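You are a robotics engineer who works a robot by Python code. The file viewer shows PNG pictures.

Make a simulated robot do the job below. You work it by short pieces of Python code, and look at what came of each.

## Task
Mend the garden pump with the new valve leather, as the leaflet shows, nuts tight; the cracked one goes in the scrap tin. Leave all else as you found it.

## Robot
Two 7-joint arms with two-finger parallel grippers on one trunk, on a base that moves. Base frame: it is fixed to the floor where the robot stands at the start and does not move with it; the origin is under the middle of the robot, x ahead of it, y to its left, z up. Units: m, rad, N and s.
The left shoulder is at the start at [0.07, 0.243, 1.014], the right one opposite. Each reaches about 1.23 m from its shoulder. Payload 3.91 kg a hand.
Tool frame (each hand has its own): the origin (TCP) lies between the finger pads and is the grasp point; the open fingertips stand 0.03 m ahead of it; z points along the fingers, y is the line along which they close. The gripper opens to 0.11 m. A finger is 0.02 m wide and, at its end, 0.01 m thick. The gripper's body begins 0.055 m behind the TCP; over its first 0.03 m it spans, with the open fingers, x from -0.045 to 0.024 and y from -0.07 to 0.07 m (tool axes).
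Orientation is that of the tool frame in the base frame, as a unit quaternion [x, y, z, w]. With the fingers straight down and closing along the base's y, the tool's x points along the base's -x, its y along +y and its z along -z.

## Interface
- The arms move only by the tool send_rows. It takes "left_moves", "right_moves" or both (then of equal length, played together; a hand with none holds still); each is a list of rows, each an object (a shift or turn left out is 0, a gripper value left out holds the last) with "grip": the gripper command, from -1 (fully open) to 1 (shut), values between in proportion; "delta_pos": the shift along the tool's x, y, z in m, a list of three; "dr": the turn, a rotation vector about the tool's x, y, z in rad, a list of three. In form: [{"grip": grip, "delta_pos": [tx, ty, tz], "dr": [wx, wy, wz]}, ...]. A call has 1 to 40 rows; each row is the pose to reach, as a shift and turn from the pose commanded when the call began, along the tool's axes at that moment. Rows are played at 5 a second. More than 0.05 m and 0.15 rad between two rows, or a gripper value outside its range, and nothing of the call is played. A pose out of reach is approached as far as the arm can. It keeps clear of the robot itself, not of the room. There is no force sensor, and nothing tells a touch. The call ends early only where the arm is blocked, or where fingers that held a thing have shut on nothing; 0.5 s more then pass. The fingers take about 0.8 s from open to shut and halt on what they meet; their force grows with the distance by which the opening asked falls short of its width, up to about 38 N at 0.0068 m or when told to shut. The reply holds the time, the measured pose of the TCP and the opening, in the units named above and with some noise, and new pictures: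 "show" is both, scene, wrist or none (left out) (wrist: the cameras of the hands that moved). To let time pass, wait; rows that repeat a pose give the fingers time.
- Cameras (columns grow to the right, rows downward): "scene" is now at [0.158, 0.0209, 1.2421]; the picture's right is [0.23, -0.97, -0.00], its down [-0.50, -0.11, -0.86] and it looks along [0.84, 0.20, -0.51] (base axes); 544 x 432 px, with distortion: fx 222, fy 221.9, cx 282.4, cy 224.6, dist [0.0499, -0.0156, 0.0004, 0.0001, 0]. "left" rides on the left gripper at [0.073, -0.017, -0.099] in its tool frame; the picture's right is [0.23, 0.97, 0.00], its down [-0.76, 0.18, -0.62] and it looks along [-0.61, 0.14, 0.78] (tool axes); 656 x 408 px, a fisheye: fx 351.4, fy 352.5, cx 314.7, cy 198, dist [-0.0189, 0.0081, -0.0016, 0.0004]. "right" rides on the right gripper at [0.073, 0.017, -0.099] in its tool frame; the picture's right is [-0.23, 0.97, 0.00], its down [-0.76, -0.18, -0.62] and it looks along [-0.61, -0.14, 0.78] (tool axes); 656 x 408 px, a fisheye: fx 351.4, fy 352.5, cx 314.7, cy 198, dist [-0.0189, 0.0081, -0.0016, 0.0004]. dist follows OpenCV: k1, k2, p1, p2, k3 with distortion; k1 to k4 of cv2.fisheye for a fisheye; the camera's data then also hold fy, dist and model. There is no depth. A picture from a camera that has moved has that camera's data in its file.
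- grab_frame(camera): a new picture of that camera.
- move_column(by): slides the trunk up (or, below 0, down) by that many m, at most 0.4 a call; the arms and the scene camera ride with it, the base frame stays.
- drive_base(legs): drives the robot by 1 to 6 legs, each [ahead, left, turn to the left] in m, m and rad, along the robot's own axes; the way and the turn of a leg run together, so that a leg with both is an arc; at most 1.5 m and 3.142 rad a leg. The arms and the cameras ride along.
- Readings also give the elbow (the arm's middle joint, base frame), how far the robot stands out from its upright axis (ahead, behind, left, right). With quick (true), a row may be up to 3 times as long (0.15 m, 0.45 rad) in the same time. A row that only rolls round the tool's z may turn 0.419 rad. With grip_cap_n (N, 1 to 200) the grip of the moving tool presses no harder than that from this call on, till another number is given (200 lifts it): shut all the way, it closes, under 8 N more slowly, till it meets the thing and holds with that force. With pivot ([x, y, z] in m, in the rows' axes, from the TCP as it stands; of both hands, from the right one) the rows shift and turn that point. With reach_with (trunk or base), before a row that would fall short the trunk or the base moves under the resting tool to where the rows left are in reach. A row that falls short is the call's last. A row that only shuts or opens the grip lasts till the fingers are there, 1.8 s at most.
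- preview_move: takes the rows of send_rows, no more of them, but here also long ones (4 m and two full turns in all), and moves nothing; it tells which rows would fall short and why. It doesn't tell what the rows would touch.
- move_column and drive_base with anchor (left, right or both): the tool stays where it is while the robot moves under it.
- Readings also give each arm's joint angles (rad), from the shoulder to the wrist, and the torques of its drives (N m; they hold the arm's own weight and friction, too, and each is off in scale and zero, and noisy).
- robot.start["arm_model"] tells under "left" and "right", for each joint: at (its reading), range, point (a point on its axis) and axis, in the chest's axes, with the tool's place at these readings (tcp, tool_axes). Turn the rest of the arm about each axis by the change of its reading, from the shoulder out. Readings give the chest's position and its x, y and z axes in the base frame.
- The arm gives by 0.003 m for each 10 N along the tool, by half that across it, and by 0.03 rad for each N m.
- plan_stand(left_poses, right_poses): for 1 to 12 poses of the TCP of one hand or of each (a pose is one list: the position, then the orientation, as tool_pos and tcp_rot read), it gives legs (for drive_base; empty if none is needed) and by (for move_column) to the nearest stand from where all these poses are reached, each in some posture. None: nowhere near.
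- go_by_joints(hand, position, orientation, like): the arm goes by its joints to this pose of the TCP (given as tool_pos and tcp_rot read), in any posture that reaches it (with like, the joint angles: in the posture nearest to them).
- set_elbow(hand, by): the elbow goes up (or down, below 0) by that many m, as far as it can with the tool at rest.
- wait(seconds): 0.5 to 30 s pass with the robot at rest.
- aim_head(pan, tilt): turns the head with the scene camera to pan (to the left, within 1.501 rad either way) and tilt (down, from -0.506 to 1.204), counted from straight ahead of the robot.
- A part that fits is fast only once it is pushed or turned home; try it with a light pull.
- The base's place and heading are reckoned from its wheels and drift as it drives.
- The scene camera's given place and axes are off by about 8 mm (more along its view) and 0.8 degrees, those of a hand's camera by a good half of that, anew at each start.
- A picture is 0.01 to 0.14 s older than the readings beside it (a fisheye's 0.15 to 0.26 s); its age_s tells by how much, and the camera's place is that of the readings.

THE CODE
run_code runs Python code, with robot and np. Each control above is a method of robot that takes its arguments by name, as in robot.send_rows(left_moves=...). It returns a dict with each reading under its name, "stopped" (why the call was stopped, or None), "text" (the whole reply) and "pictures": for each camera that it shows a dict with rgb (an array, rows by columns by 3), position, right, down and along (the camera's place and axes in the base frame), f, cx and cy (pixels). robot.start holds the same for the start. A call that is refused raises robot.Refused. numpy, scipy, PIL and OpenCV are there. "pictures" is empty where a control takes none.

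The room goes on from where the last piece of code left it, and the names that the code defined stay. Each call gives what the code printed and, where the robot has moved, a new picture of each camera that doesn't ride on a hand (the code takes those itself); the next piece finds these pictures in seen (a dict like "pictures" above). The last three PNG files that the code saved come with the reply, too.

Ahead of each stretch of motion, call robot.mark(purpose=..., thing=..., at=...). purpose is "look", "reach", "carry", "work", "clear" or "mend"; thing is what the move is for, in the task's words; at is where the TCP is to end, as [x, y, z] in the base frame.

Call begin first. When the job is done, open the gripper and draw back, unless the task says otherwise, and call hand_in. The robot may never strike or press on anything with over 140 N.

Request:
begin()

```text
The code runs in /workdir/runs/start0.
t: 0.0
left_tool_pos: [0.8295, 0.2481, 0.9565]
left_tcp_rot: [0.001, 1.0, 0.001, -0.001]
left_width: 0.1101
left_joint angles: [1.356, 0.702, -0.988, 1.644, 1.417, -2.014, 0.857]
left_joint torques: [48.61, 2.76, 15.86, 3.92, 0.35, -0.71, -0.55]
left_elbow: [0.4977, 0.5663, 0.9405]
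right_tool_pos: [0.6488, -0.4616, 0.9329]
right_tcp_rot: [0.0, 1.0, 0.001, -0.001]
right_width: 0.1099
right_joint angles: [1.005, 1.182, -0.649, 2.014, -1.604, 2.004, -2.416]
right_joint torques: [31.31, 19.68, 15.73, 0.33, 0.01, 0.03, 0.0]
right_elbow: [0.2737, -0.7346, 0.9202]
trunk travel left (down, up): [-0.459, 0.481]
robot x, y, heading: [0.0039, -0.0025, -0.002]
stands out: [0.897, 0.27, 0.666, 0.832]
chest position: [0.0092, -0.0024, 1.0135]
chest axes: [[1.0, 0.0, -0.0091], [0.0, 1.0, 0.0015], [0.0091, -0.0015, 1.0]]
head pan, tilt: [0.232, 0.529]
at 0 s; pictures: scene
```

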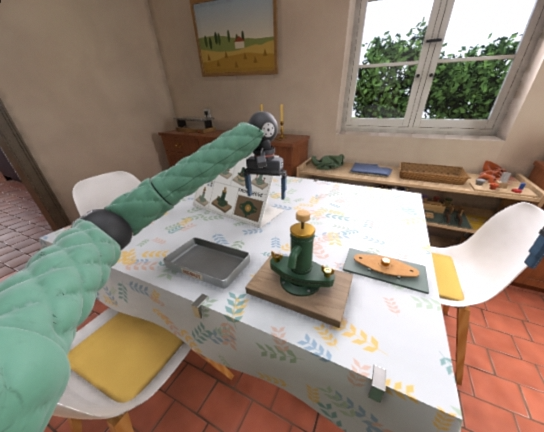

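```python
from PIL import Image
import cv2, json
def save(pic,name,scale=2,crop=None):
    im=Image.fromarray(pic['rgb'])
    if crop: im=im.crop(crop)
    im=im.resize((int(im.width*scale),int(im.height*scale)),Image.LANCZOS); im.save(name)
print(robot.start.keys())
print(robot.start['arm_model'])
P={}
for c in ['scene','left','right']:
    r=robot.grab_frame(camera=c)
    P[c]=r['pictures'][c]
    print({k:v for k,v in P[c].items() if k!='rgb'})
save(P['scene'],'s.png',4,(150,130,450,350))
save(P['left'],'l.png',2);save(P['right'],'r.png',2)
print(r['text'])
```

```text
dict_keys(['stopped', 'text', 't', 'left_tool_pos', 'left_tcp_rot', 'left_width', 'left_joint angles', 'left_joint torques', 'left_elbow', 'right_tool_pos', 'right_tcp_rot', 'right_width', 'right_joint angles', 'right_joint torques', 'right_elbow', 'trunk travel left (down, up)', 'robot x, y, heading', 'stands out', 'chest position', 'chest axes', 'head pan, tilt', 'pictures', 'arm_model'])
{'left': {'at': [1.35682, 0.70145, -0.98821, 1.64375, 1.41773, -2.01428, 0.85748], 'range': [[-1.15192, 2.96706], [-0.40143, 2.56563], [-2.56563, 2.56563], [0.03491, 2.51327], [-2.86234, 2.86234], [-2.00713, 2.00713], [-3.00197, 3.00197]], 'point': [[0.0607, 0.1574, 0.0011], [0.0607, 0.2441, 0.0009], [0.1821, 0.3487, -0.0245], [0.489, 0.5693, -0.0677], [0.6116, 0.4824, -0.002], [0.8096, 0.2507, 0.1475], [0.8105, 0.2506, 0.0925]], 'axis': [[0.0, -1.0, 0.0015], [0.2035, 0.0015, 0.9791], [-0.7479, -0.6451, 0.1564], [0.1777, -0.4217, -0.8892], [-0.5833, 0.6826, -0.4403], [-0.7562, -0.6543, -0.0125], [-0.0175, 0.0012, 0.9998]], 'slides': [False, False, False, False, False, False, False], 'tcp': [0.8129, 0.2505, -0.0425], 'tool_axes': [[-0.9998, 0.0, -0.0175], [0.0, 1.0, -0.0012], [0.0175, -0.0012, -0.9998]]}, 'right': {'at':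 [1.00548, 1.18229, -0.64961, 2.01394, -1.60361, 2.00311, -2.41536], 'range': [[-1.15192, 2.96706], [-0.40143, 2.56563], [-2.56563, 2.56563], [0.03491, 2.51327], [-2.86234, 2.86234], [-2.00713, 2.00713], [-3.00197, 3.00197]], 'point': [[0.0607, -0.1543, 0.0015], [0.0607, -0.2409, 0.0017], [0.1129, -0.3911, -0.0305], [0.2679, -0.7331, -0.0916], [0.4002, -0.6639, -0.0237], [0.6282, -0.4588, 0.1219], [0.6291, -0.4589, 0.0669]], 'axis': [[0.0, -1.0, 0.0015], [-0.5279, -0.0013, -0.8493], [0.3217, -0.9258, -0.1985], [-0.3067, -0.3002, 0.9032], [0.6714, 0.6044, 0.4289], [-0.6642, 0.7474, -0.0134], [0.0171, -0.0026, -0.9998]], 'slides': [False, False, False, False, False, False, False], 'tcp': [0.6314, -0.4593, -0.068], 'tool_axes': [[-0.9999, -0.0004, -0.0171], [-0.0003, 1.0, -0.0027], [0.0171, -0.0026, -0.9998]]}}
{'position': array([0.158 , 0.0209, 1.2421]), 'right': array([ 0.23  , -0.9732, -0.0036]), 'down': array([-0.4992, -0.1148, -0.8588]), 'along': array([ 0.8354,  0.1993, -0.5122]), 'f': 222.0, 'cx': 282.4, 'cy': 224.6, 'fy': 221.9, 'dist': array([ 0.0499, -0.0156,  0.0004,  0.0001,  0.    ]), 'model': 'radial', 'age_s': 0.028}
{'position': array([0.7579, 0.23  , 1.0544]), 'right': array([-0.2269,  0.974 ,  0.0022]), 'down': array([0.7614, 0.1759, 0.624 ]), 'along': array([ 0.6074,  0.1432, -0.7814]), 'f': 351.4, 'cx': 314.7, 'cy': 198.0, 'fy': 352.5, 'dist': array([-0.0189,  0.0081, -0.0016,  0.0004]), 'model': 'fisheye', 'age_s': 0.224}
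{'position': array([ 0.5744, -0.4453,  1.0297]), 'right': array([ 2.270e-01,  9.739e-01, -1.000e-04]), 'down': array([ 0.762 , -0.1775,  0.6229]), 'along': array([ 0.6066, -0.1416, -0.7823]), 'f': 351.4, 'cx': 314.7, 'cy': 198.0, 'fy': 352.5, 'dist': array([-0.0189,  0.0081, -0.0016,  0.0004]), 'model': 'fisheye', 'age_s': 0.24}
taken
at 0 s; pictures: s.png, l.png, r.png
```

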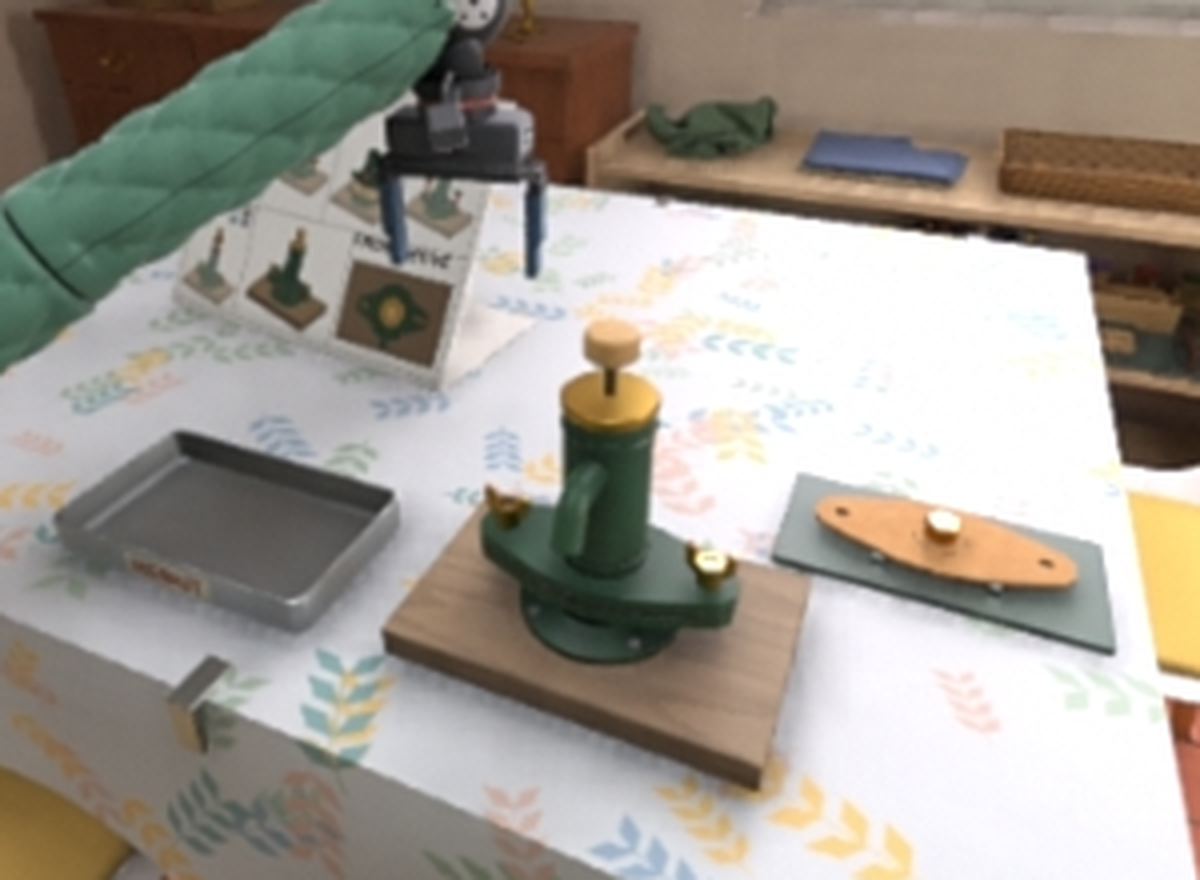

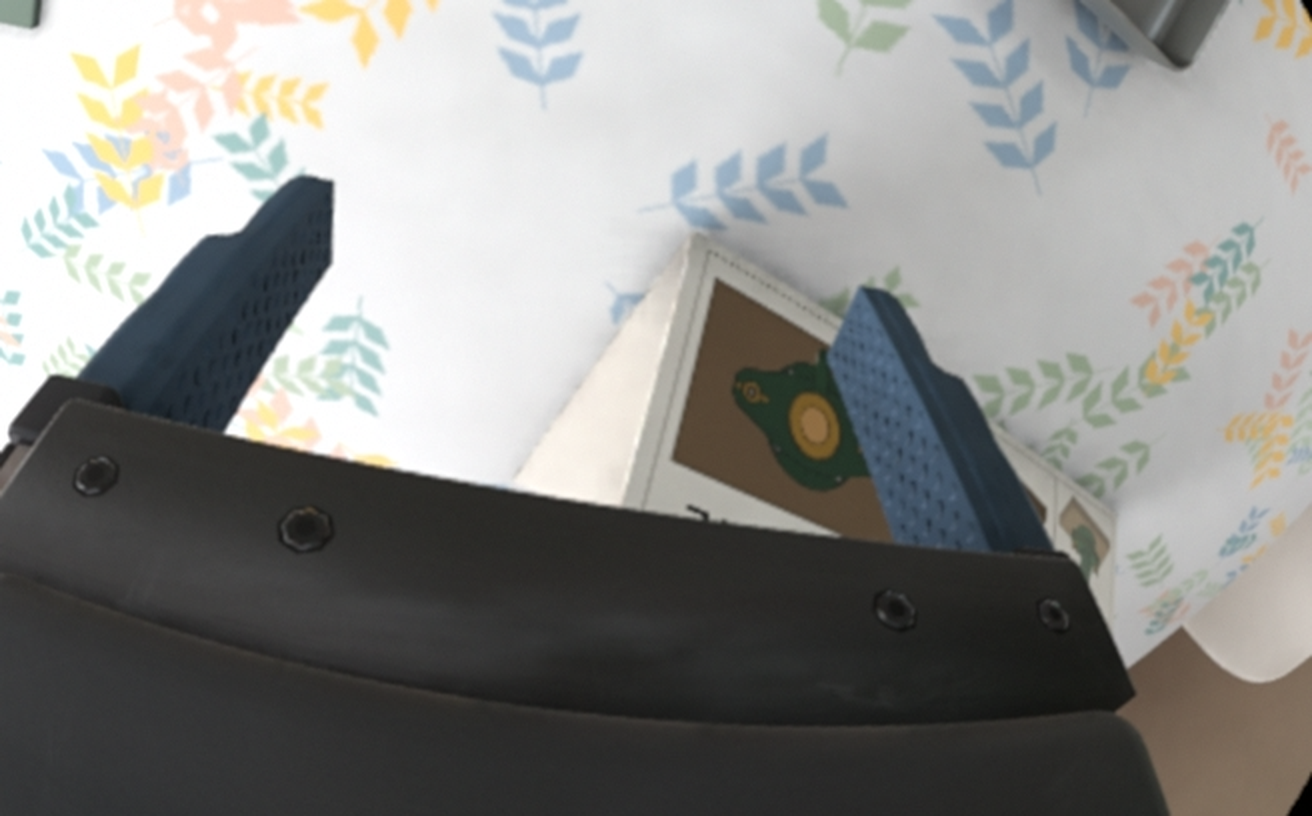

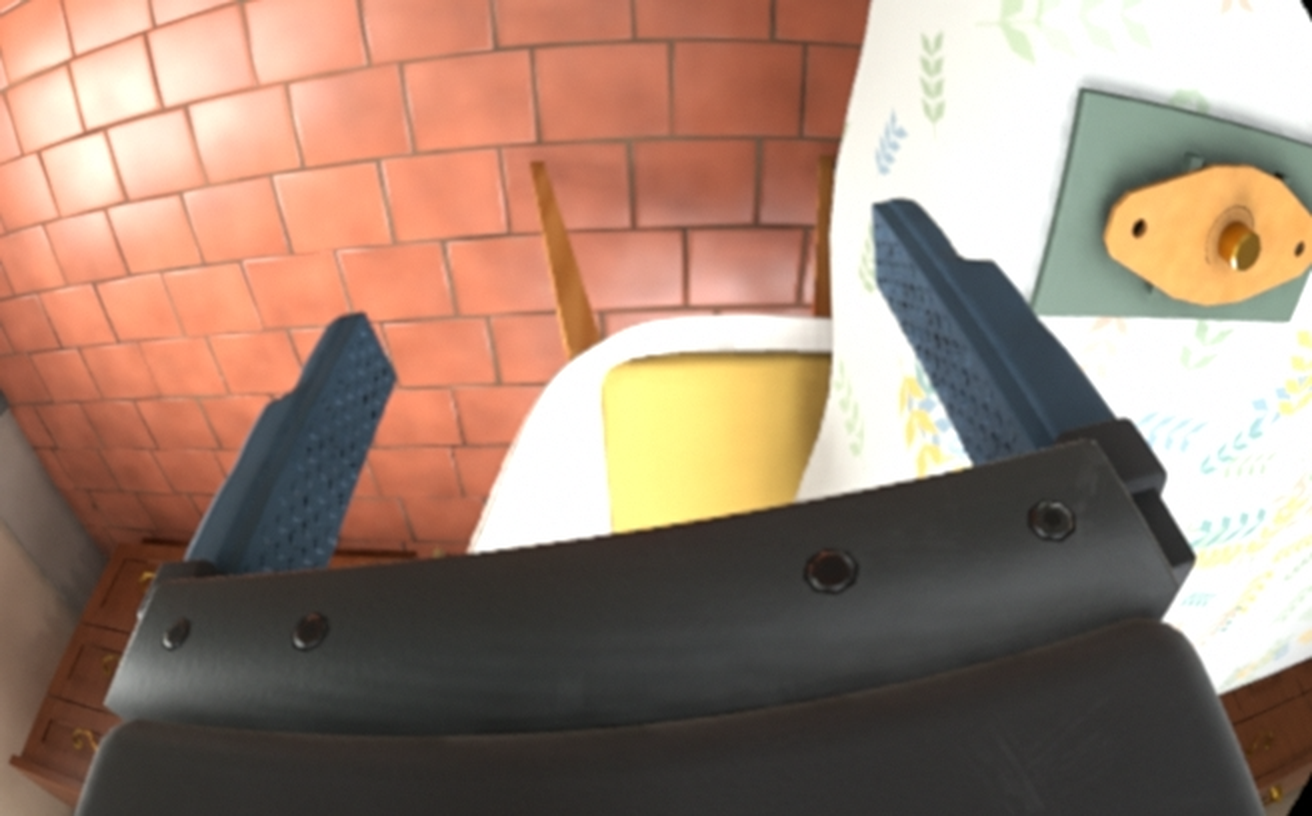

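```python
from scipy.spatial.transform import Rotation as Rot, Slerp
np.set_printoptions(precision=4,suppress=True,linewidth=150)
def Kof(p): return np.array([[p['f'],0,p['cx']],[0,p.get('fy',p['f']),p['cy']],[0,0,1.]])
def Rof(p): return np.stack([p['right'],p['down'],p['along']],1)
def ray(p,u,v):
    pt=np.array([[[u,v]]],float)
    if p['model']=='fisheye': q=cv2.fisheye.undistortPoints(pt,Kof(p),np.array(p['dist']))
    else: q=cv2.undistortPoints(pt,Kof(p),np.array(p['dist']))
    d=Rof(p)@np.array([q[0,0,0],q[0,0,1],1]); return np.array(p['position']),d/np.linalg.norm(d)
def proj(p,X):
    X=np.atleast_2d(np.array(X,float)); c=(X-p['position'])@Rof(p)
    if p['model']=='fisheye':
        r=np.hypot(c[:,0],c[:,1]); th=np.arctan2(r,c[:,2]); k=p['dist']
        td=th*(1+k[0]*th**2+k[1]*th**4+k[2]*th**6+k[3]*th**8); s=td/np.maximum(r,1e-9)
        return np.stack([p['cx']+p['f']*c[:,0]*s,p['cy']+p['fy']*c[:,1]*s],1)
    q,_=cv2.projectPoints(c.reshape(-1,1,3),np.zeros(3),np.zeros(3),Kof(p),np.array(p['dist'])); return q.reshape(-1,2)
def onz(p,u,v,z):
    o,d=ray(p,u,v); return o+d*(z-o[2])/d[2]
def tri(*obs):
    A=np.zeros((3,3));b=np.zeros(3);rs=[ray(*o) for o in obs]
    for o,d in rs:
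        M=np.eye(3)-np.outer(d,d);A+=M;b+=M@o
    X=np.linalg.solve(A,b); return X,[round(float(np.linalg.norm(np.cross(X-o,d))),4) for o,d in rs]
S0=P['scene'];L0=P['left'];R0=P['right']
def sc(u,v): return (S0,150+u/4-0.375,130+v/4-0.375)
print('leaflet corner',tri(sc(441,387),(L0,348.5,117.5)))
print('tin corner',tri(sc(397,487),(L0,592,33)))
print('mat corner',tri(sc(802,474),(L0,20,12)))
print('mat c',tri(sc(1116,650),(R0,541,45)))
print('mat c',tri(sc(1101,546),(R0,516,157)))
print('mat c',tri(sc(802,474),(R0,644,160)))
print('hole',tri(sc(1046,563),(R0,569.5,114)))
print('hole',tri(sc(842,512),(R0,650,124)))
print('knob',tri(sc(944,518),(R0,622,125)))
# averaged scene
acc=[robot.grab_frame(camera='scene')['pictures']['scene']['rgb'].astype(float) for i in range(8)]
A=dict(S0);A['rgb']=np.mean(acc,0).astype(np.uint8)
save(A,'s.png',10,(240,200,360,330))
save(A,'s2.png',10,(180,150,300,240))
```

```text
leaflet corner (array([0.8794, 0.2875, 0.7789]), [0.0013, 0.0013])
tin corner (array([0.7179, 0.322 , 0.8441]), [0.08, 0.08])
mat corner (array([ 0.8204, -0.0604,  0.7682]), [0.0049, 0.0049])
mat c (array([ 0.6651, -0.2644,  0.7679]), [0.0054, 0.0054])
mat c (array([ 0.7778, -0.2852,  0.7679]), [0.0046, 0.0046])
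mat c (array([ 0.8208, -0.0646,  0.7662]), [0.0054, 0.0054])
hole (array([ 0.7302, -0.233 ,  0.7805]), [0.0053, 0.0053])
hole (array([ 0.7574, -0.0922,  0.7792]), [0.0056, 0.0056])
knob (array([ 0.7446, -0.163 ,  0.7946]), [0.0076, 0.0076])
at 0 s; pictures: s.png, s2.png
```

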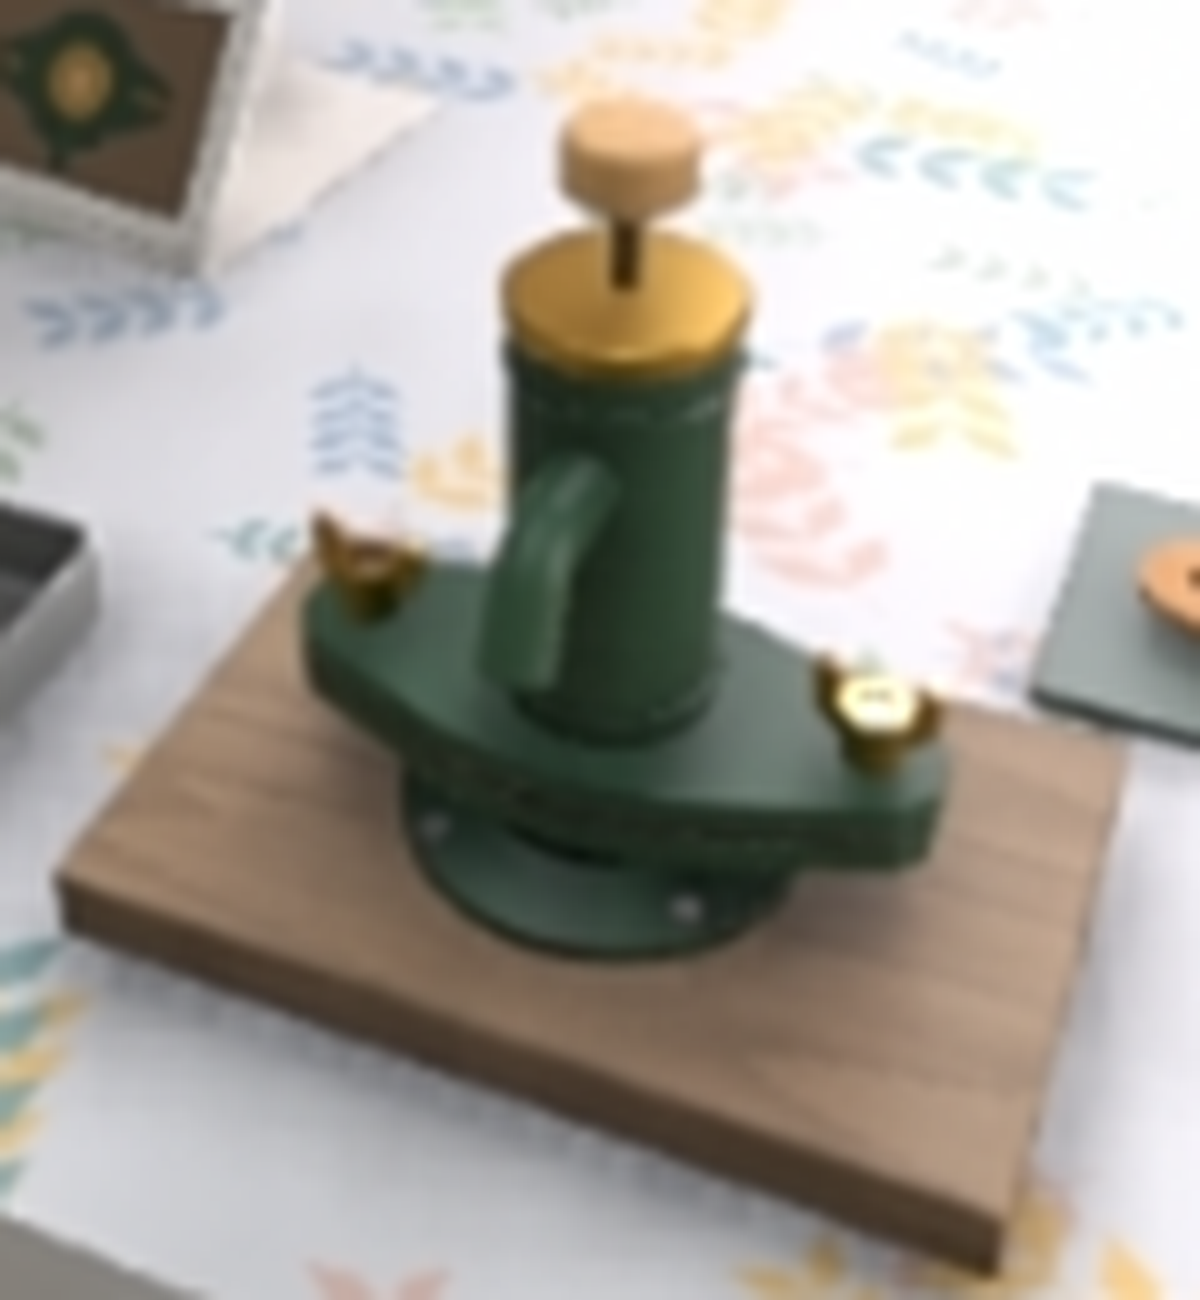

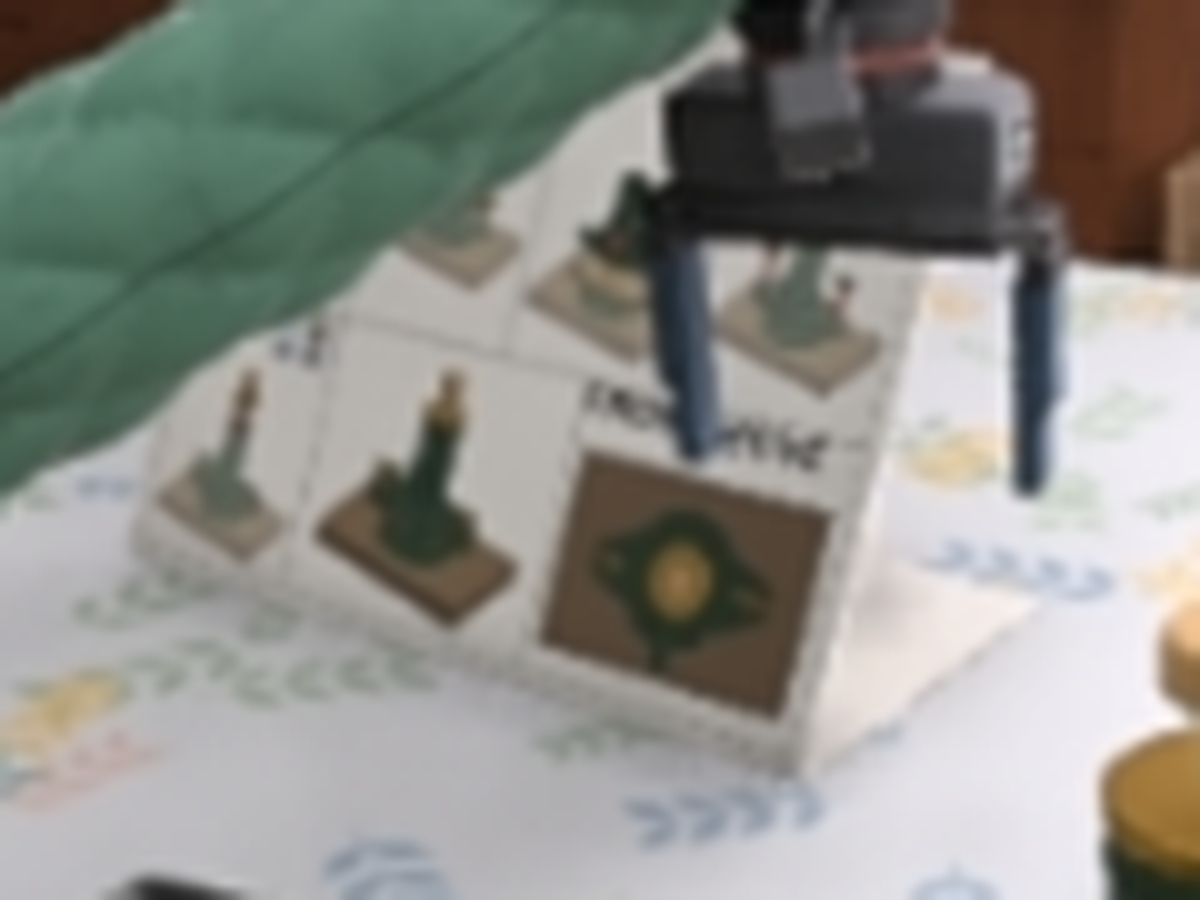

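```python
zt=0.77
def s1(u,v): return (S0,240+u/10-0.45,200+v/10-0.45)
def s2(u,v): return (S0,180+u/10-0.45,150+v/10-0.45)
print('leaflet BL',onz(*s2(130,555),zt),'BR',onz(*s2(805,780),zt),'back',onz(*s2(1040,605),zt))
print('board',onz(*s1(62,930),zt),onz(*s1(998,1278),zt),onz(*s1(55,878),zt+.02),onz(*s1(1000,1220),zt+.02),onz(*s1(1130,740),zt+.02),onz(*s1(315,550),zt+.02))
print('foot front',onz(*s1(610,958),zt+.02),onz(*s1(403,790),zt+.02),onz(*s1(800,850),zt+.02))
for z in (0.84,0.85,0.86,0.87): print(z,onz(*s1(372,555),z),onz(*s1(877,700),z))
print('tin',[onz(*sc(*q),zt+.025) for q in [(55,520),(178,432),(398,490),(300,600)]])
print('table', [onz(S0,*q,zt) for q in [(300,178),(422,193),(462,420),(200,315),(40,240)]])
print(robot.start['text'])
```

```text
leaflet BL [1.0106 0.6713 0.77  ] BR [0.8849 0.2877 0.77  ] back [1.0582 0.2298 0.77  ]
board [0.5524 0.2188 0.77  ] [ 0.5049 -0.031   0.77  ] [0.5521 0.2189 0.79  ] [ 0.505  -0.0291  0.79  ] [ 0.6725 -0.0636  0.79  ] [0.7027 0.1891 0.79  ]
foot front [0.5588 0.0692 0.79  ] [0.6048 0.1355 0.79  ] [0.6076 0.0248 0.79  ]
0.84 [0.6439 0.1539 0.84  ] [0.6157 0.0094 0.84  ]
0.85 [0.6318 0.1506 0.85  ] [0.6043 0.0097 0.85  ]
0.86 [0.6198 0.1473 0.86  ] [0.5929 0.01   0.86  ]
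0.87 [0.6077 0.144  0.87  ] [0.5815 0.0102 0.87  ]
tin [array([0.5997, 0.5043, 0.795 ]), array([0.7285, 0.4807, 0.795 ]), array([0.6928, 0.2601, 0.795 ]), array([0.5618, 0.2824, 0.795 ])]
table [array([1.5184, 0.2287, 0.77  ]), array([ 1.4128, -0.4415,  0.77  ]), array([ 0.3829, -0.2281,  0.77  ]), array([0.4617, 0.302 , 0.77  ]), array([0.6253, 1.0371, 0.77  ])]
t: 0.0
left_tool_pos: [0.8295, 0.2481, 0.9565]
left_tcp_rot: [0.001, 1.0, 0.001, -0.001]
left_width: 0.1101
left_joint angles: [1.356, 0.702, -0.988, 1.644, 1.417, -2.014, 0.857]
left_joint torques: [48.61, 2.76, 15.86, 3.92, 0.35, -0.71, -0.55]
left_elbow: [0.4977, 0.5663, 0.9405]
right_tool_pos: [0.6488, -0.4616, 0.9329]
right_tcp_rot: [0.0, 1.0, 0.001, -0.001]
right_width: 0.1099
right_joint angles: [1.005, 1.182, -0.649, 2.014, -1.604, 2.004, -2.416]
right_joint torques: [31.31, 19.68, 15.73, 0.33, 0.01, 0.03, 0.0]
right_elbow: [0.2737, -0.7346, 0.9202]
trunk travel left (down, up): [-0.459, 0.481]
robot x, y, heading: [0.0039, -0.0025, -0.002]
stands out: [0.897, 0.27, 0.666, 0.832]
chest position: [0.0092, -0.0024, 1.0135]
chest axes: [[1.0, 0.0, -0.0091], [0.0, 1.0, 0.0015], [0.0091, -0.0015, 1.0]]
head pan, tilt: [0.232, 0.529]
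at 0 s; pictures: none, as the robot has not moved
```

```python
r=robot.grab_frame(camera='left'); print([k for k in r.keys()])
ST=dict(robot.start)
CMD={h:[np.array(ST[h+'_tool_pos']),Rot.from_quat(ST[h+'_tcp_rot'])] for h in('left','right')}
GR={'left':-1.,'right':-1.}
DOWN=Rot.from_quat([0,1,0,0])
def ori(yaw=0,pitch=0,roll=0):
    # degrees: fingers down, tipped forward by pitch, then turned by yaw about the vertical
    return Rot.from_euler('z',yaw,degrees=True)*Rot.from_euler('x',roll,degrees=True)*Rot.from_euler('y',-pitch,degrees=True)*DOWN
def gw(w): return float(np.clip(1-2*w/0.11,-1,1))
def dense(p0,R0,g0,wps,blend=0.03):
    # wps: (pos,Rot,grip or None)
    Ps=[np.array(p0,float)];Rs=[R0];Gs=[g0]
    for w in wps:
        Ps.append(np.array(w[0],float) if w[0] is not None else Ps[-1]);Rs.append(w[1] if len(w)>1 and w[1] is not None else Rs[-1]);Gs.append(w[2] if len(w)>2 and w[2] is not None else Gs[-1])
    L=[max(np.linalg.norm(Ps[i+1]-Ps[i]),(Rs[i].inv()*Rs[i+1]).magnitude()/3,1e-4) for i in range(len(Ps)-1)]
    s=np.r_[0,np.cumsum(L)]; sl=Slerp(s,Rot.concatenate(Rs)); Ps=np.array(Ps)
    def f(t):
        t=min(max(t,0),s[-1])
        p=np.array([np.interp(t,s,Ps[:,k]) for k in range(3)])
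        for i in range(1,len(s)-1):
            b=min(blend,L[i-1]/2,L[i]/2)
            if b>0 and abs(t-s[i])<b:
                u=(t-s[i]+b)/(2*b);a=Ps[i]+(Ps[i-1]-Ps[i])*b/L[i-1];c=Ps[i]+(Ps[i+1]-Ps[i])*b/L[i]
                p=(1-u)**2*a+2*u*(1-u)*Ps[i]+u*u*c
        return p,sl(t),float(np.interp(t,s,Gs))
    return f,s[-1]
def timing(T,step=0.045,end=0.012,start=0.015):
    # steps that ramp up and down
    for n in range(1,400):
        i=np.arange(n); d=np.minimum(step,np.minimum(start*(i+1),end*(n-i)))
        if d.sum()>=T: return np.cumsum(d)/d.sum()
def plan(h,wps,step=0.045,end=0.012,start=0.015,blend=0.03):
    f,T=dense(CMD[h][0],CMD[h][1],GR[h],wps,blend)
    return [f(u*T) for u in timing(T,step,end,start)]
def torows(h,poses):
    p0,R0=CMD[h]
    return [{'grip':float(g),'delta_pos':[float(x) for x in R0.inv().apply(p-p0)],'dr':[float(x) for x in (R0.inv()*R).as_rotvec()]} for p,R,g in poses]
def report(r,hs):
    for h in hs:
        Rm=Rot.from_quat(r[h+'_tcp_rot'])
        print(h,'pos',np.array(r[h+'_tool_pos']),'err mm',np.round((np.array(r[h+'_tool_pos'])-CMD[h][0])*1e3,1),'rot err deg',np.round(np.degrees((Rm*CMD[h][1].inv()).as_rotvec()),2),'w',r[h+'_width'],'\n   q',r[h+'_joint angles'],'tau',r[h+'_joint torques'])
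    if r['stopped']: print('STOPPED',r['stopped'],r['text'])
def play(pl,quiet=False,**kw):
    global ST
    n=max(len(v) for v in pl.values())
    pl={h:list(v)+[v[-1]]*(n-len(v)) for h,v in pl.items()}
    for i in range(0,n,40):
        a={h+'_moves':torows(h,v[i:i+40]) for h,v in pl.items()}
        r=robot.send_rows(**a,**kw); ST.update(r)
        for h,v in pl.items():
            e=v[i:i+40][-1]; CMD[h]=[np.array(e[0]),e[1]]; GR[h]=e[2]
        if r['stopped']:
            report(r,pl.keys())
            for h in pl: CMD[h]=[np.array(r[h+'_tool_pos']),Rot.from_quat(r[h+'_tcp_rot'])]
            return r
    if not quiet: report(r,pl.keys())
    return r
def go(h,wps,step=0.045,end=0.012,start=0.015,blend=0.03,**kw): return play({h:plan(h,wps,step,end,start,blend)},**kw)
def prev(h,poses):
    r=robot.preview_move(**{h+'_moves':torows(h,poses)}); print(r['text']); return r
def snap(c,n=1):
    ps=[robot.grab_frame(camera=c)['pictures'][c] for i in range(n)]
    p=dict(ps[-1]); p['rgb']=np.mean([q['rgb'].astype(float) for q in ps],0).round().astype(np.uint8)
    for k in('position','right','down','along'): p[k]=np.mean([q[k] for q in ps],0)
    return p
pl=plan('left',[([0.73,0.45,1.04],ori(-2,42))])
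print(len(pl)); prev('left',pl)
print([robot.grab_frame(camera='left')['pictures']['left']['position'] for i in range(4)])
```

```text
['stopped', 'text', 'taken', 'pictures']
8
every row is in reach
[array([0.7579, 0.23  , 1.0544]), array([0.7579, 0.23  , 1.0544]), array([0.7579, 0.23  , 1.0544]), array([0.7579, 0.23  , 1.0544])]
at 0 s; pictures: scene
```

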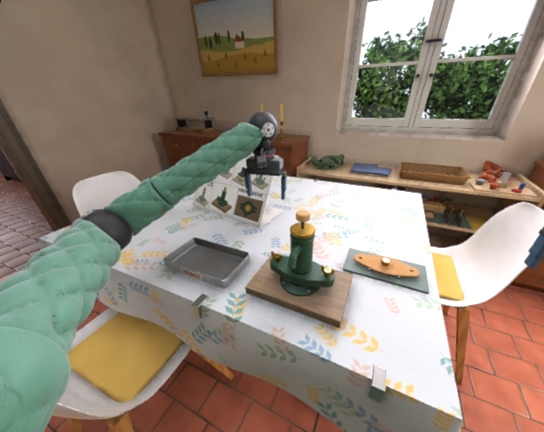

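```python
robot.mark(purpose='look',thing='leaflet',at=[0.73,0.45,1.04])
r=play({'left':pl})
L1=snap('left',6); S1=snap('scene',6)
def saveR(pic,name,scale=2,crop=None):
    im=Image.fromarray(pic['rgb'])
    if crop: im=im.crop(crop)
    im=im.resize((int(im.width*scale),int(im.height*scale)),Image.LANCZOS).rotate(180); im.save(name)
saveR(L1,'l.png',2.5)
save(S1,'s2.png',10,(180,140,300,240))
```

```text
left pos [0.7316 0.4509 1.0417] err mm [1.6 0.9 1.7] rot err deg [-0.13  0.27  0.11] w 0.1101 
   q [1.375, 1.306, -0.984, 2.075, 1.239, -1.381, 0.705] tau [27.27, 5.73, 15.17, -1.92, 0.19, -0.18, -0.5]
at 3 s; pictures: scene, l.png, s2.png
```

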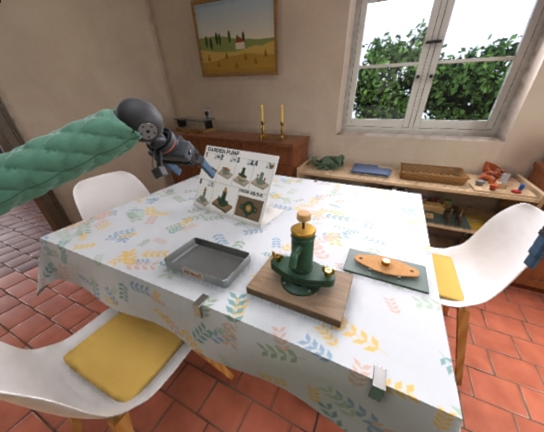

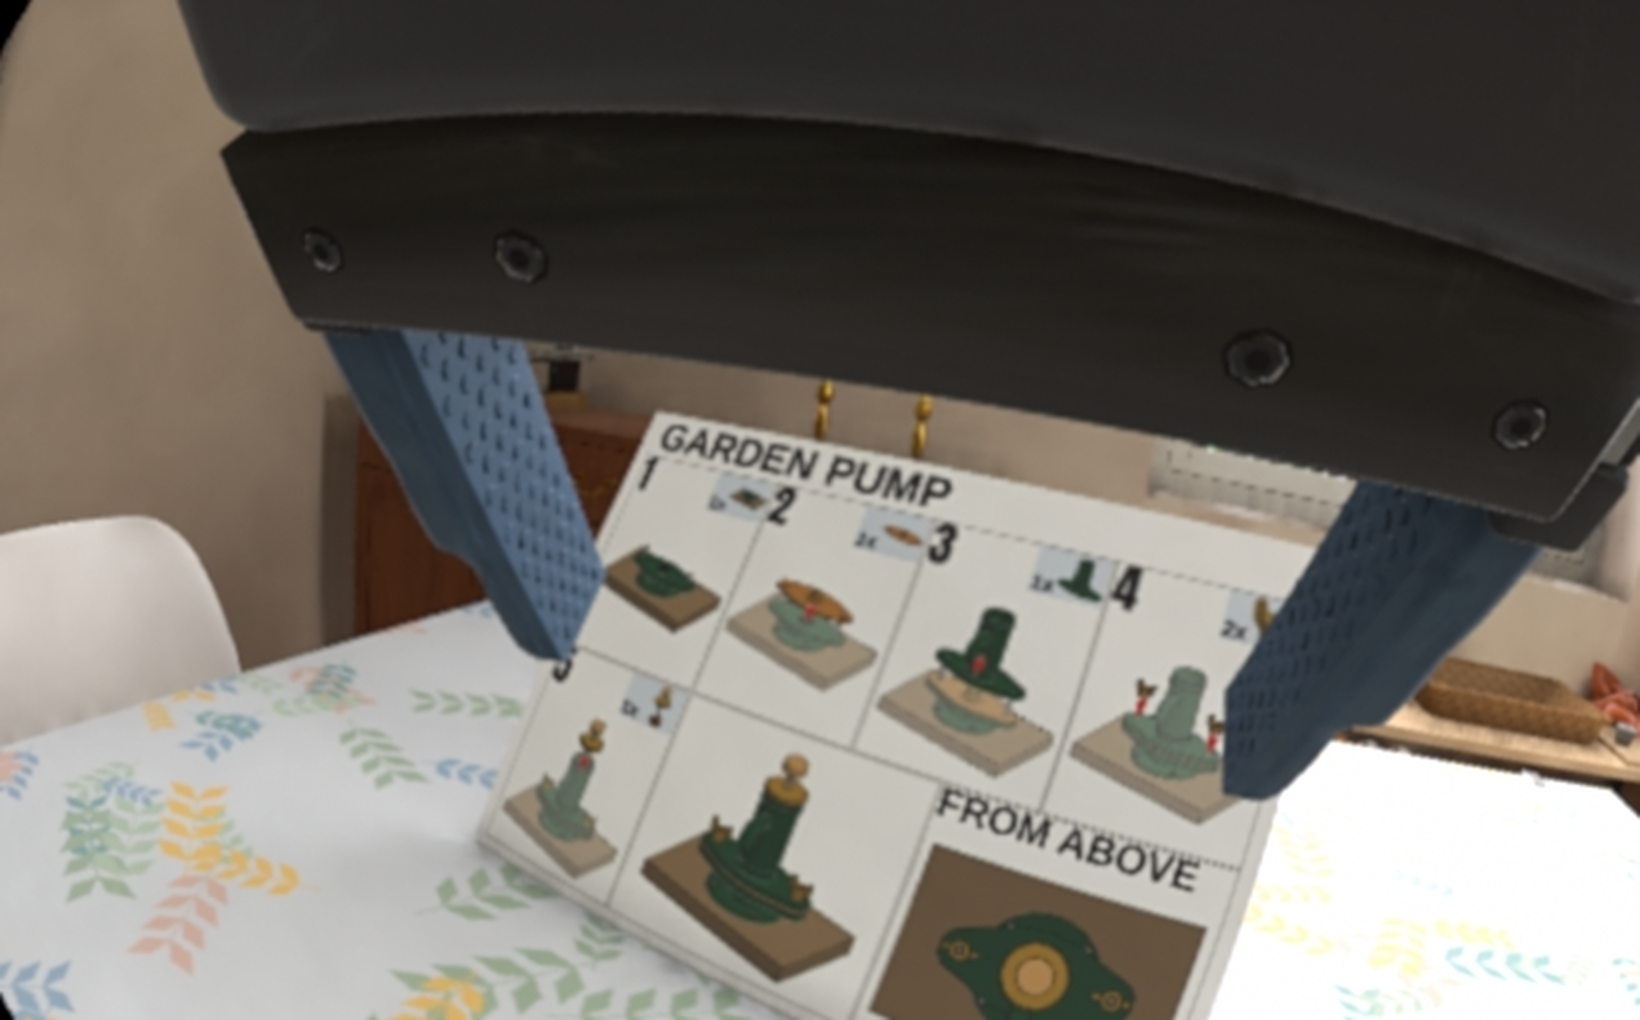

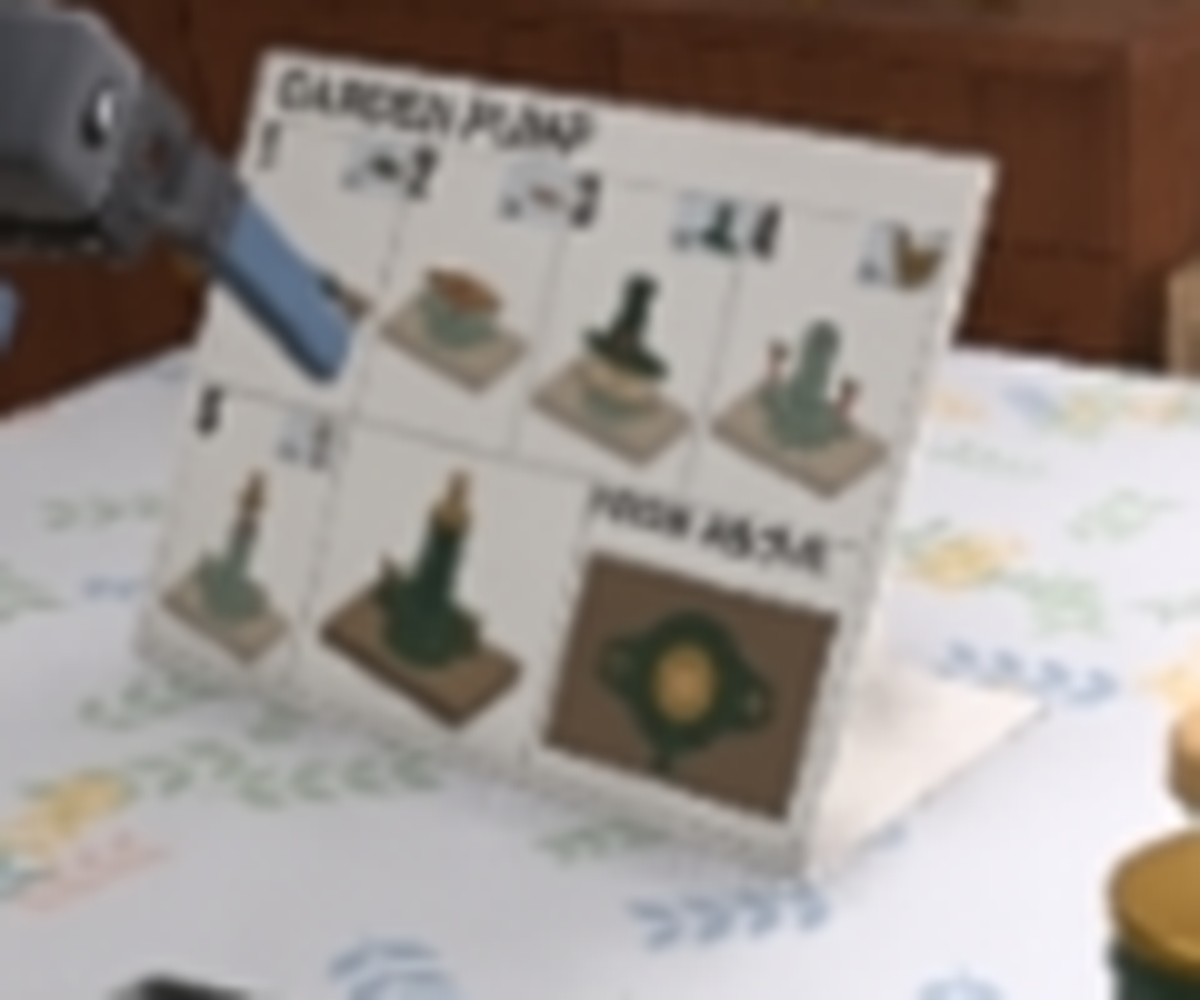

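```python
saveR(L1,'a.png',8,(280,120,430,240))
saveR(L1,'b.png',8,(130,70,320,210))
saveR(L1,'c.png',8,(290,10,470,150))
```

```text
at 3 s; pictures: a.png, b.png, c.png
```

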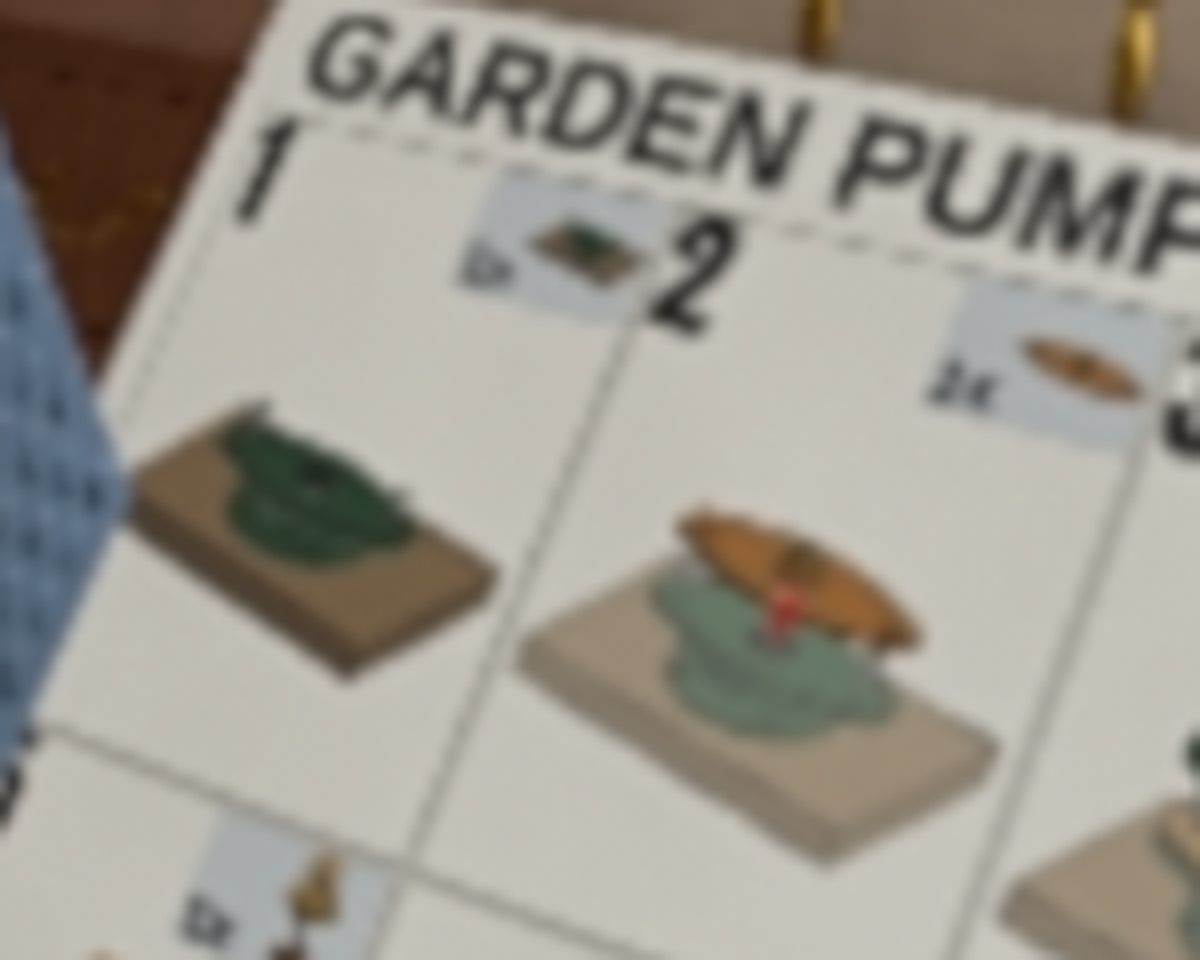

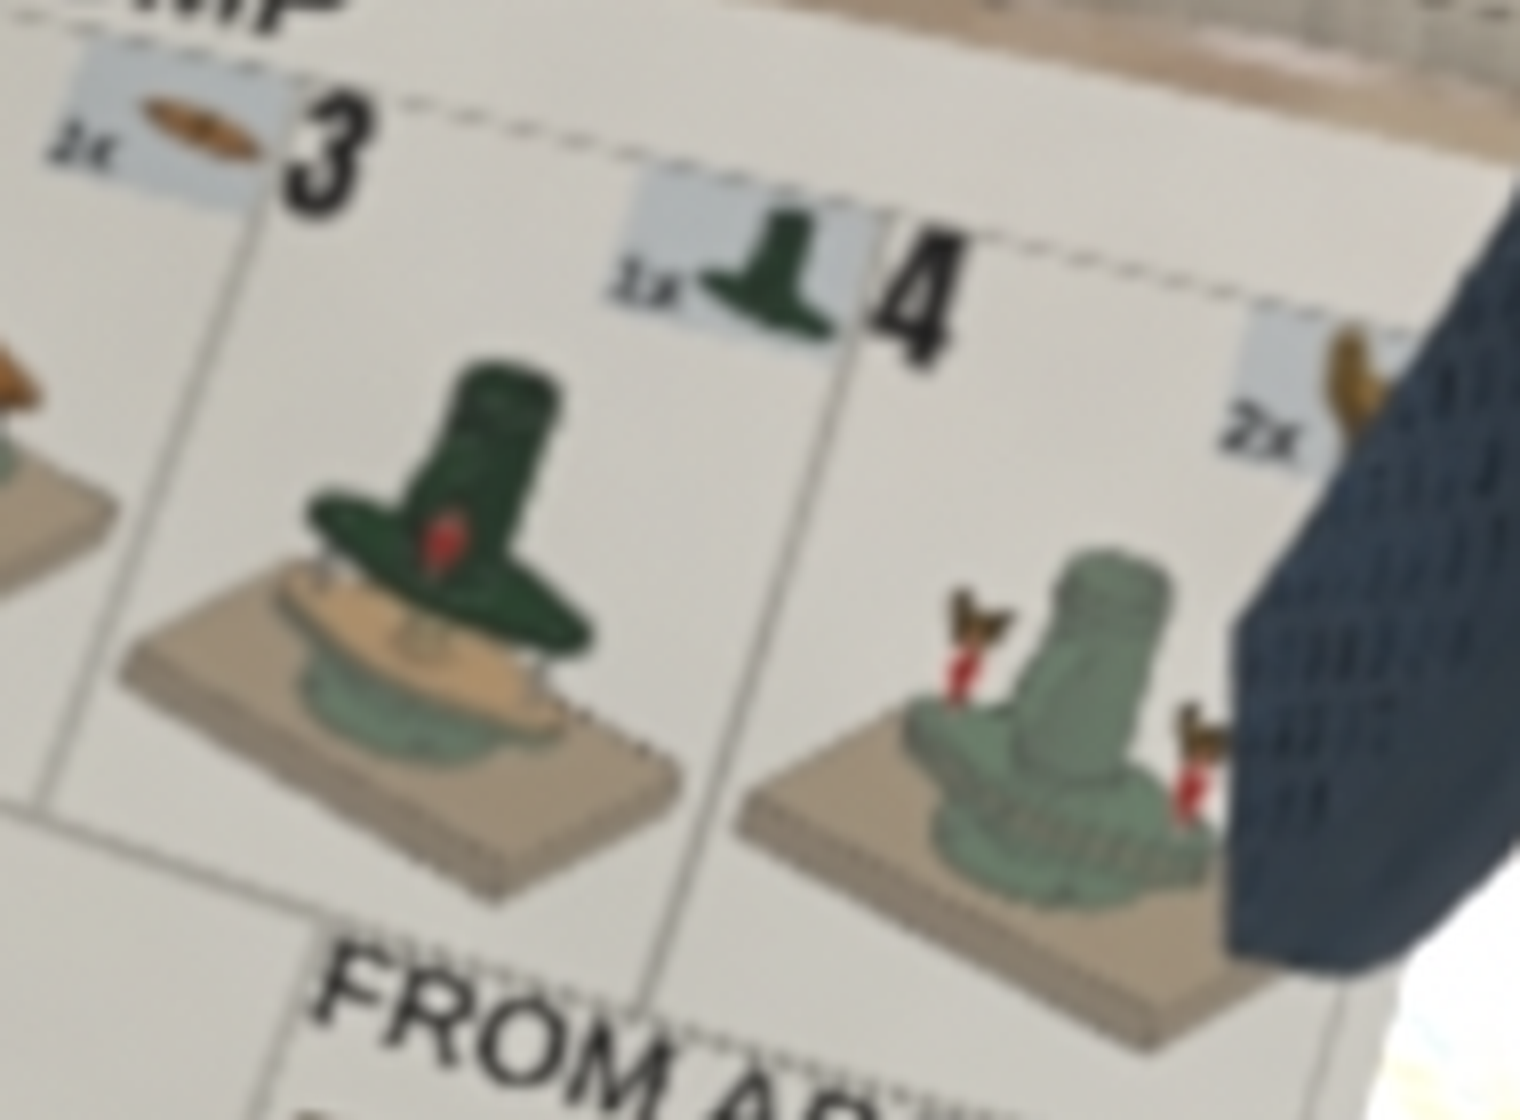

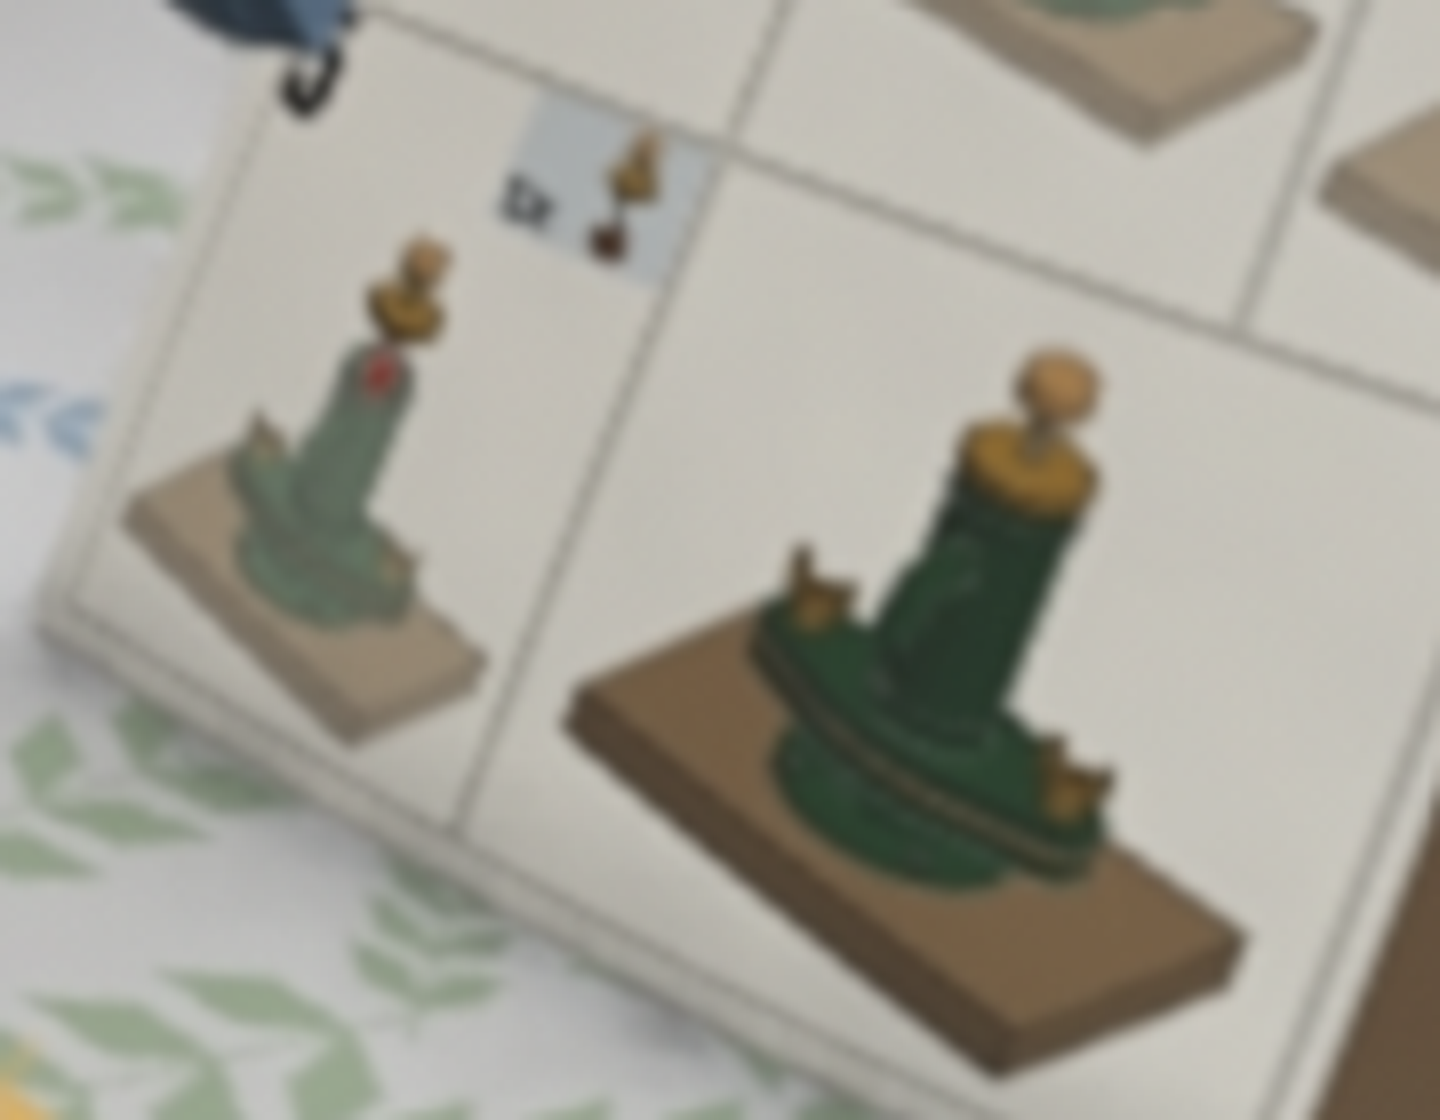

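```python
def onaxis(p,u,v,xy):
    o,d=ray(p,u,v); t=np.dot(np.array(xy)-o[:2],d[:2])/np.dot(d[:2],d[:2]); return o+t*d
C=[0.613,0.079]
for n,q in dict(knobtop=(630,135),knobL=(560,150),knobR=(702,150),captop=(625,290),capL=(500,295),capR=(752,300),barL=(512,500),barR=(728,500),flange=(613,665)).items(): print(n,onaxis(*s1(*q),C))
for h,pp in [('left',[0.613,0.079,1.10]),('left',[0.627,0.149,0.87]),('left',[0.745,-0.163,0.81]),('right',[0.613,0.079,1.0]),('right',[0.6,0.01,0.87])]:
    print(h,pp); prev(h,plan(h,[(pp,ori(-11))]))
import time
```

```text
knobtop [0.6127 0.0812 1.001 ]
knobL [0.61   0.0971 0.9966]
knobR [0.6144 0.0645 0.9981]
captop [0.6128 0.0806 0.9587]
capL [0.6068 0.1102 0.9567]
capR [0.6148 0.0502 0.9588]
barL [0.6078 0.1064 0.8946]
barR [0.6148 0.0521 0.8987]
flange [0.613  0.079  0.8402]
left [0.613, 0.079, 1.1]
every row is in reach
left [0.627, 0.149, 0.87]
every row is in reach
left [0.745, -0.163, 0.81]
every row is in reach
right [0.613, 0.079, 1.0]
every row is in reach
right [0.6, 0.01, 0.87]
every row is in reach
at 3 s; pictures: scene
```

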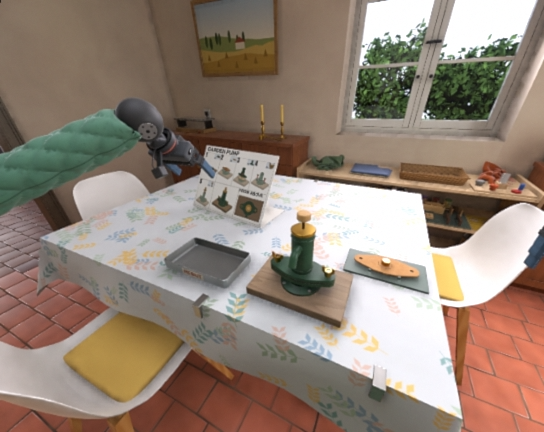

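```python
PICS=[]
def shot(c,n=4,tag=''):
    p=snap(c,n); p['cam']=c; p['tag']=tag
    if c!='scene': p['cmd']=(CMD[c][0].copy(),CMD[c][1]); p['w']=ST[c+'_width']; p['meas']=(np.array(ST[c+'_tool_pos']),Rot.from_quat(ST[c+'_tcp_rot']))
    PICS.append(p); return p
for p,c,t in [(L0,'left','L0'),(R0,'right','R0'),(L1,'left','L1'),(A,'scene','S0'),(S1,'scene','S1')]:
    p['cam']=c;p['tag']=t;PICS.append(p)
robot.mark(purpose='reach',thing='pump plunger',at=[0.613,0.08,1.005])
r=go('left',[([0.59,0.25,1.06],ori(-15,12))])
L2=shot('left',tag='L2'); saveR(L2,'l.png',2.5)
print(ST['chest position'])
```

```text
left pos [0.5884 0.2506 1.0624] err mm [-1.6  0.6  2.4] rot err deg [-0.06 -0.15 -0.02] w 0.1101 
   q [1.646, 1.033, -1.112, 2.227, 1.747, -1.831, 0.951] tau [31.19, -4.84, 13.32, -4.69, 0.17, -0.51, -0.42]
[0.0075, -0.0008, 1.0129]
at 5 s; pictures: scene, l.png
```

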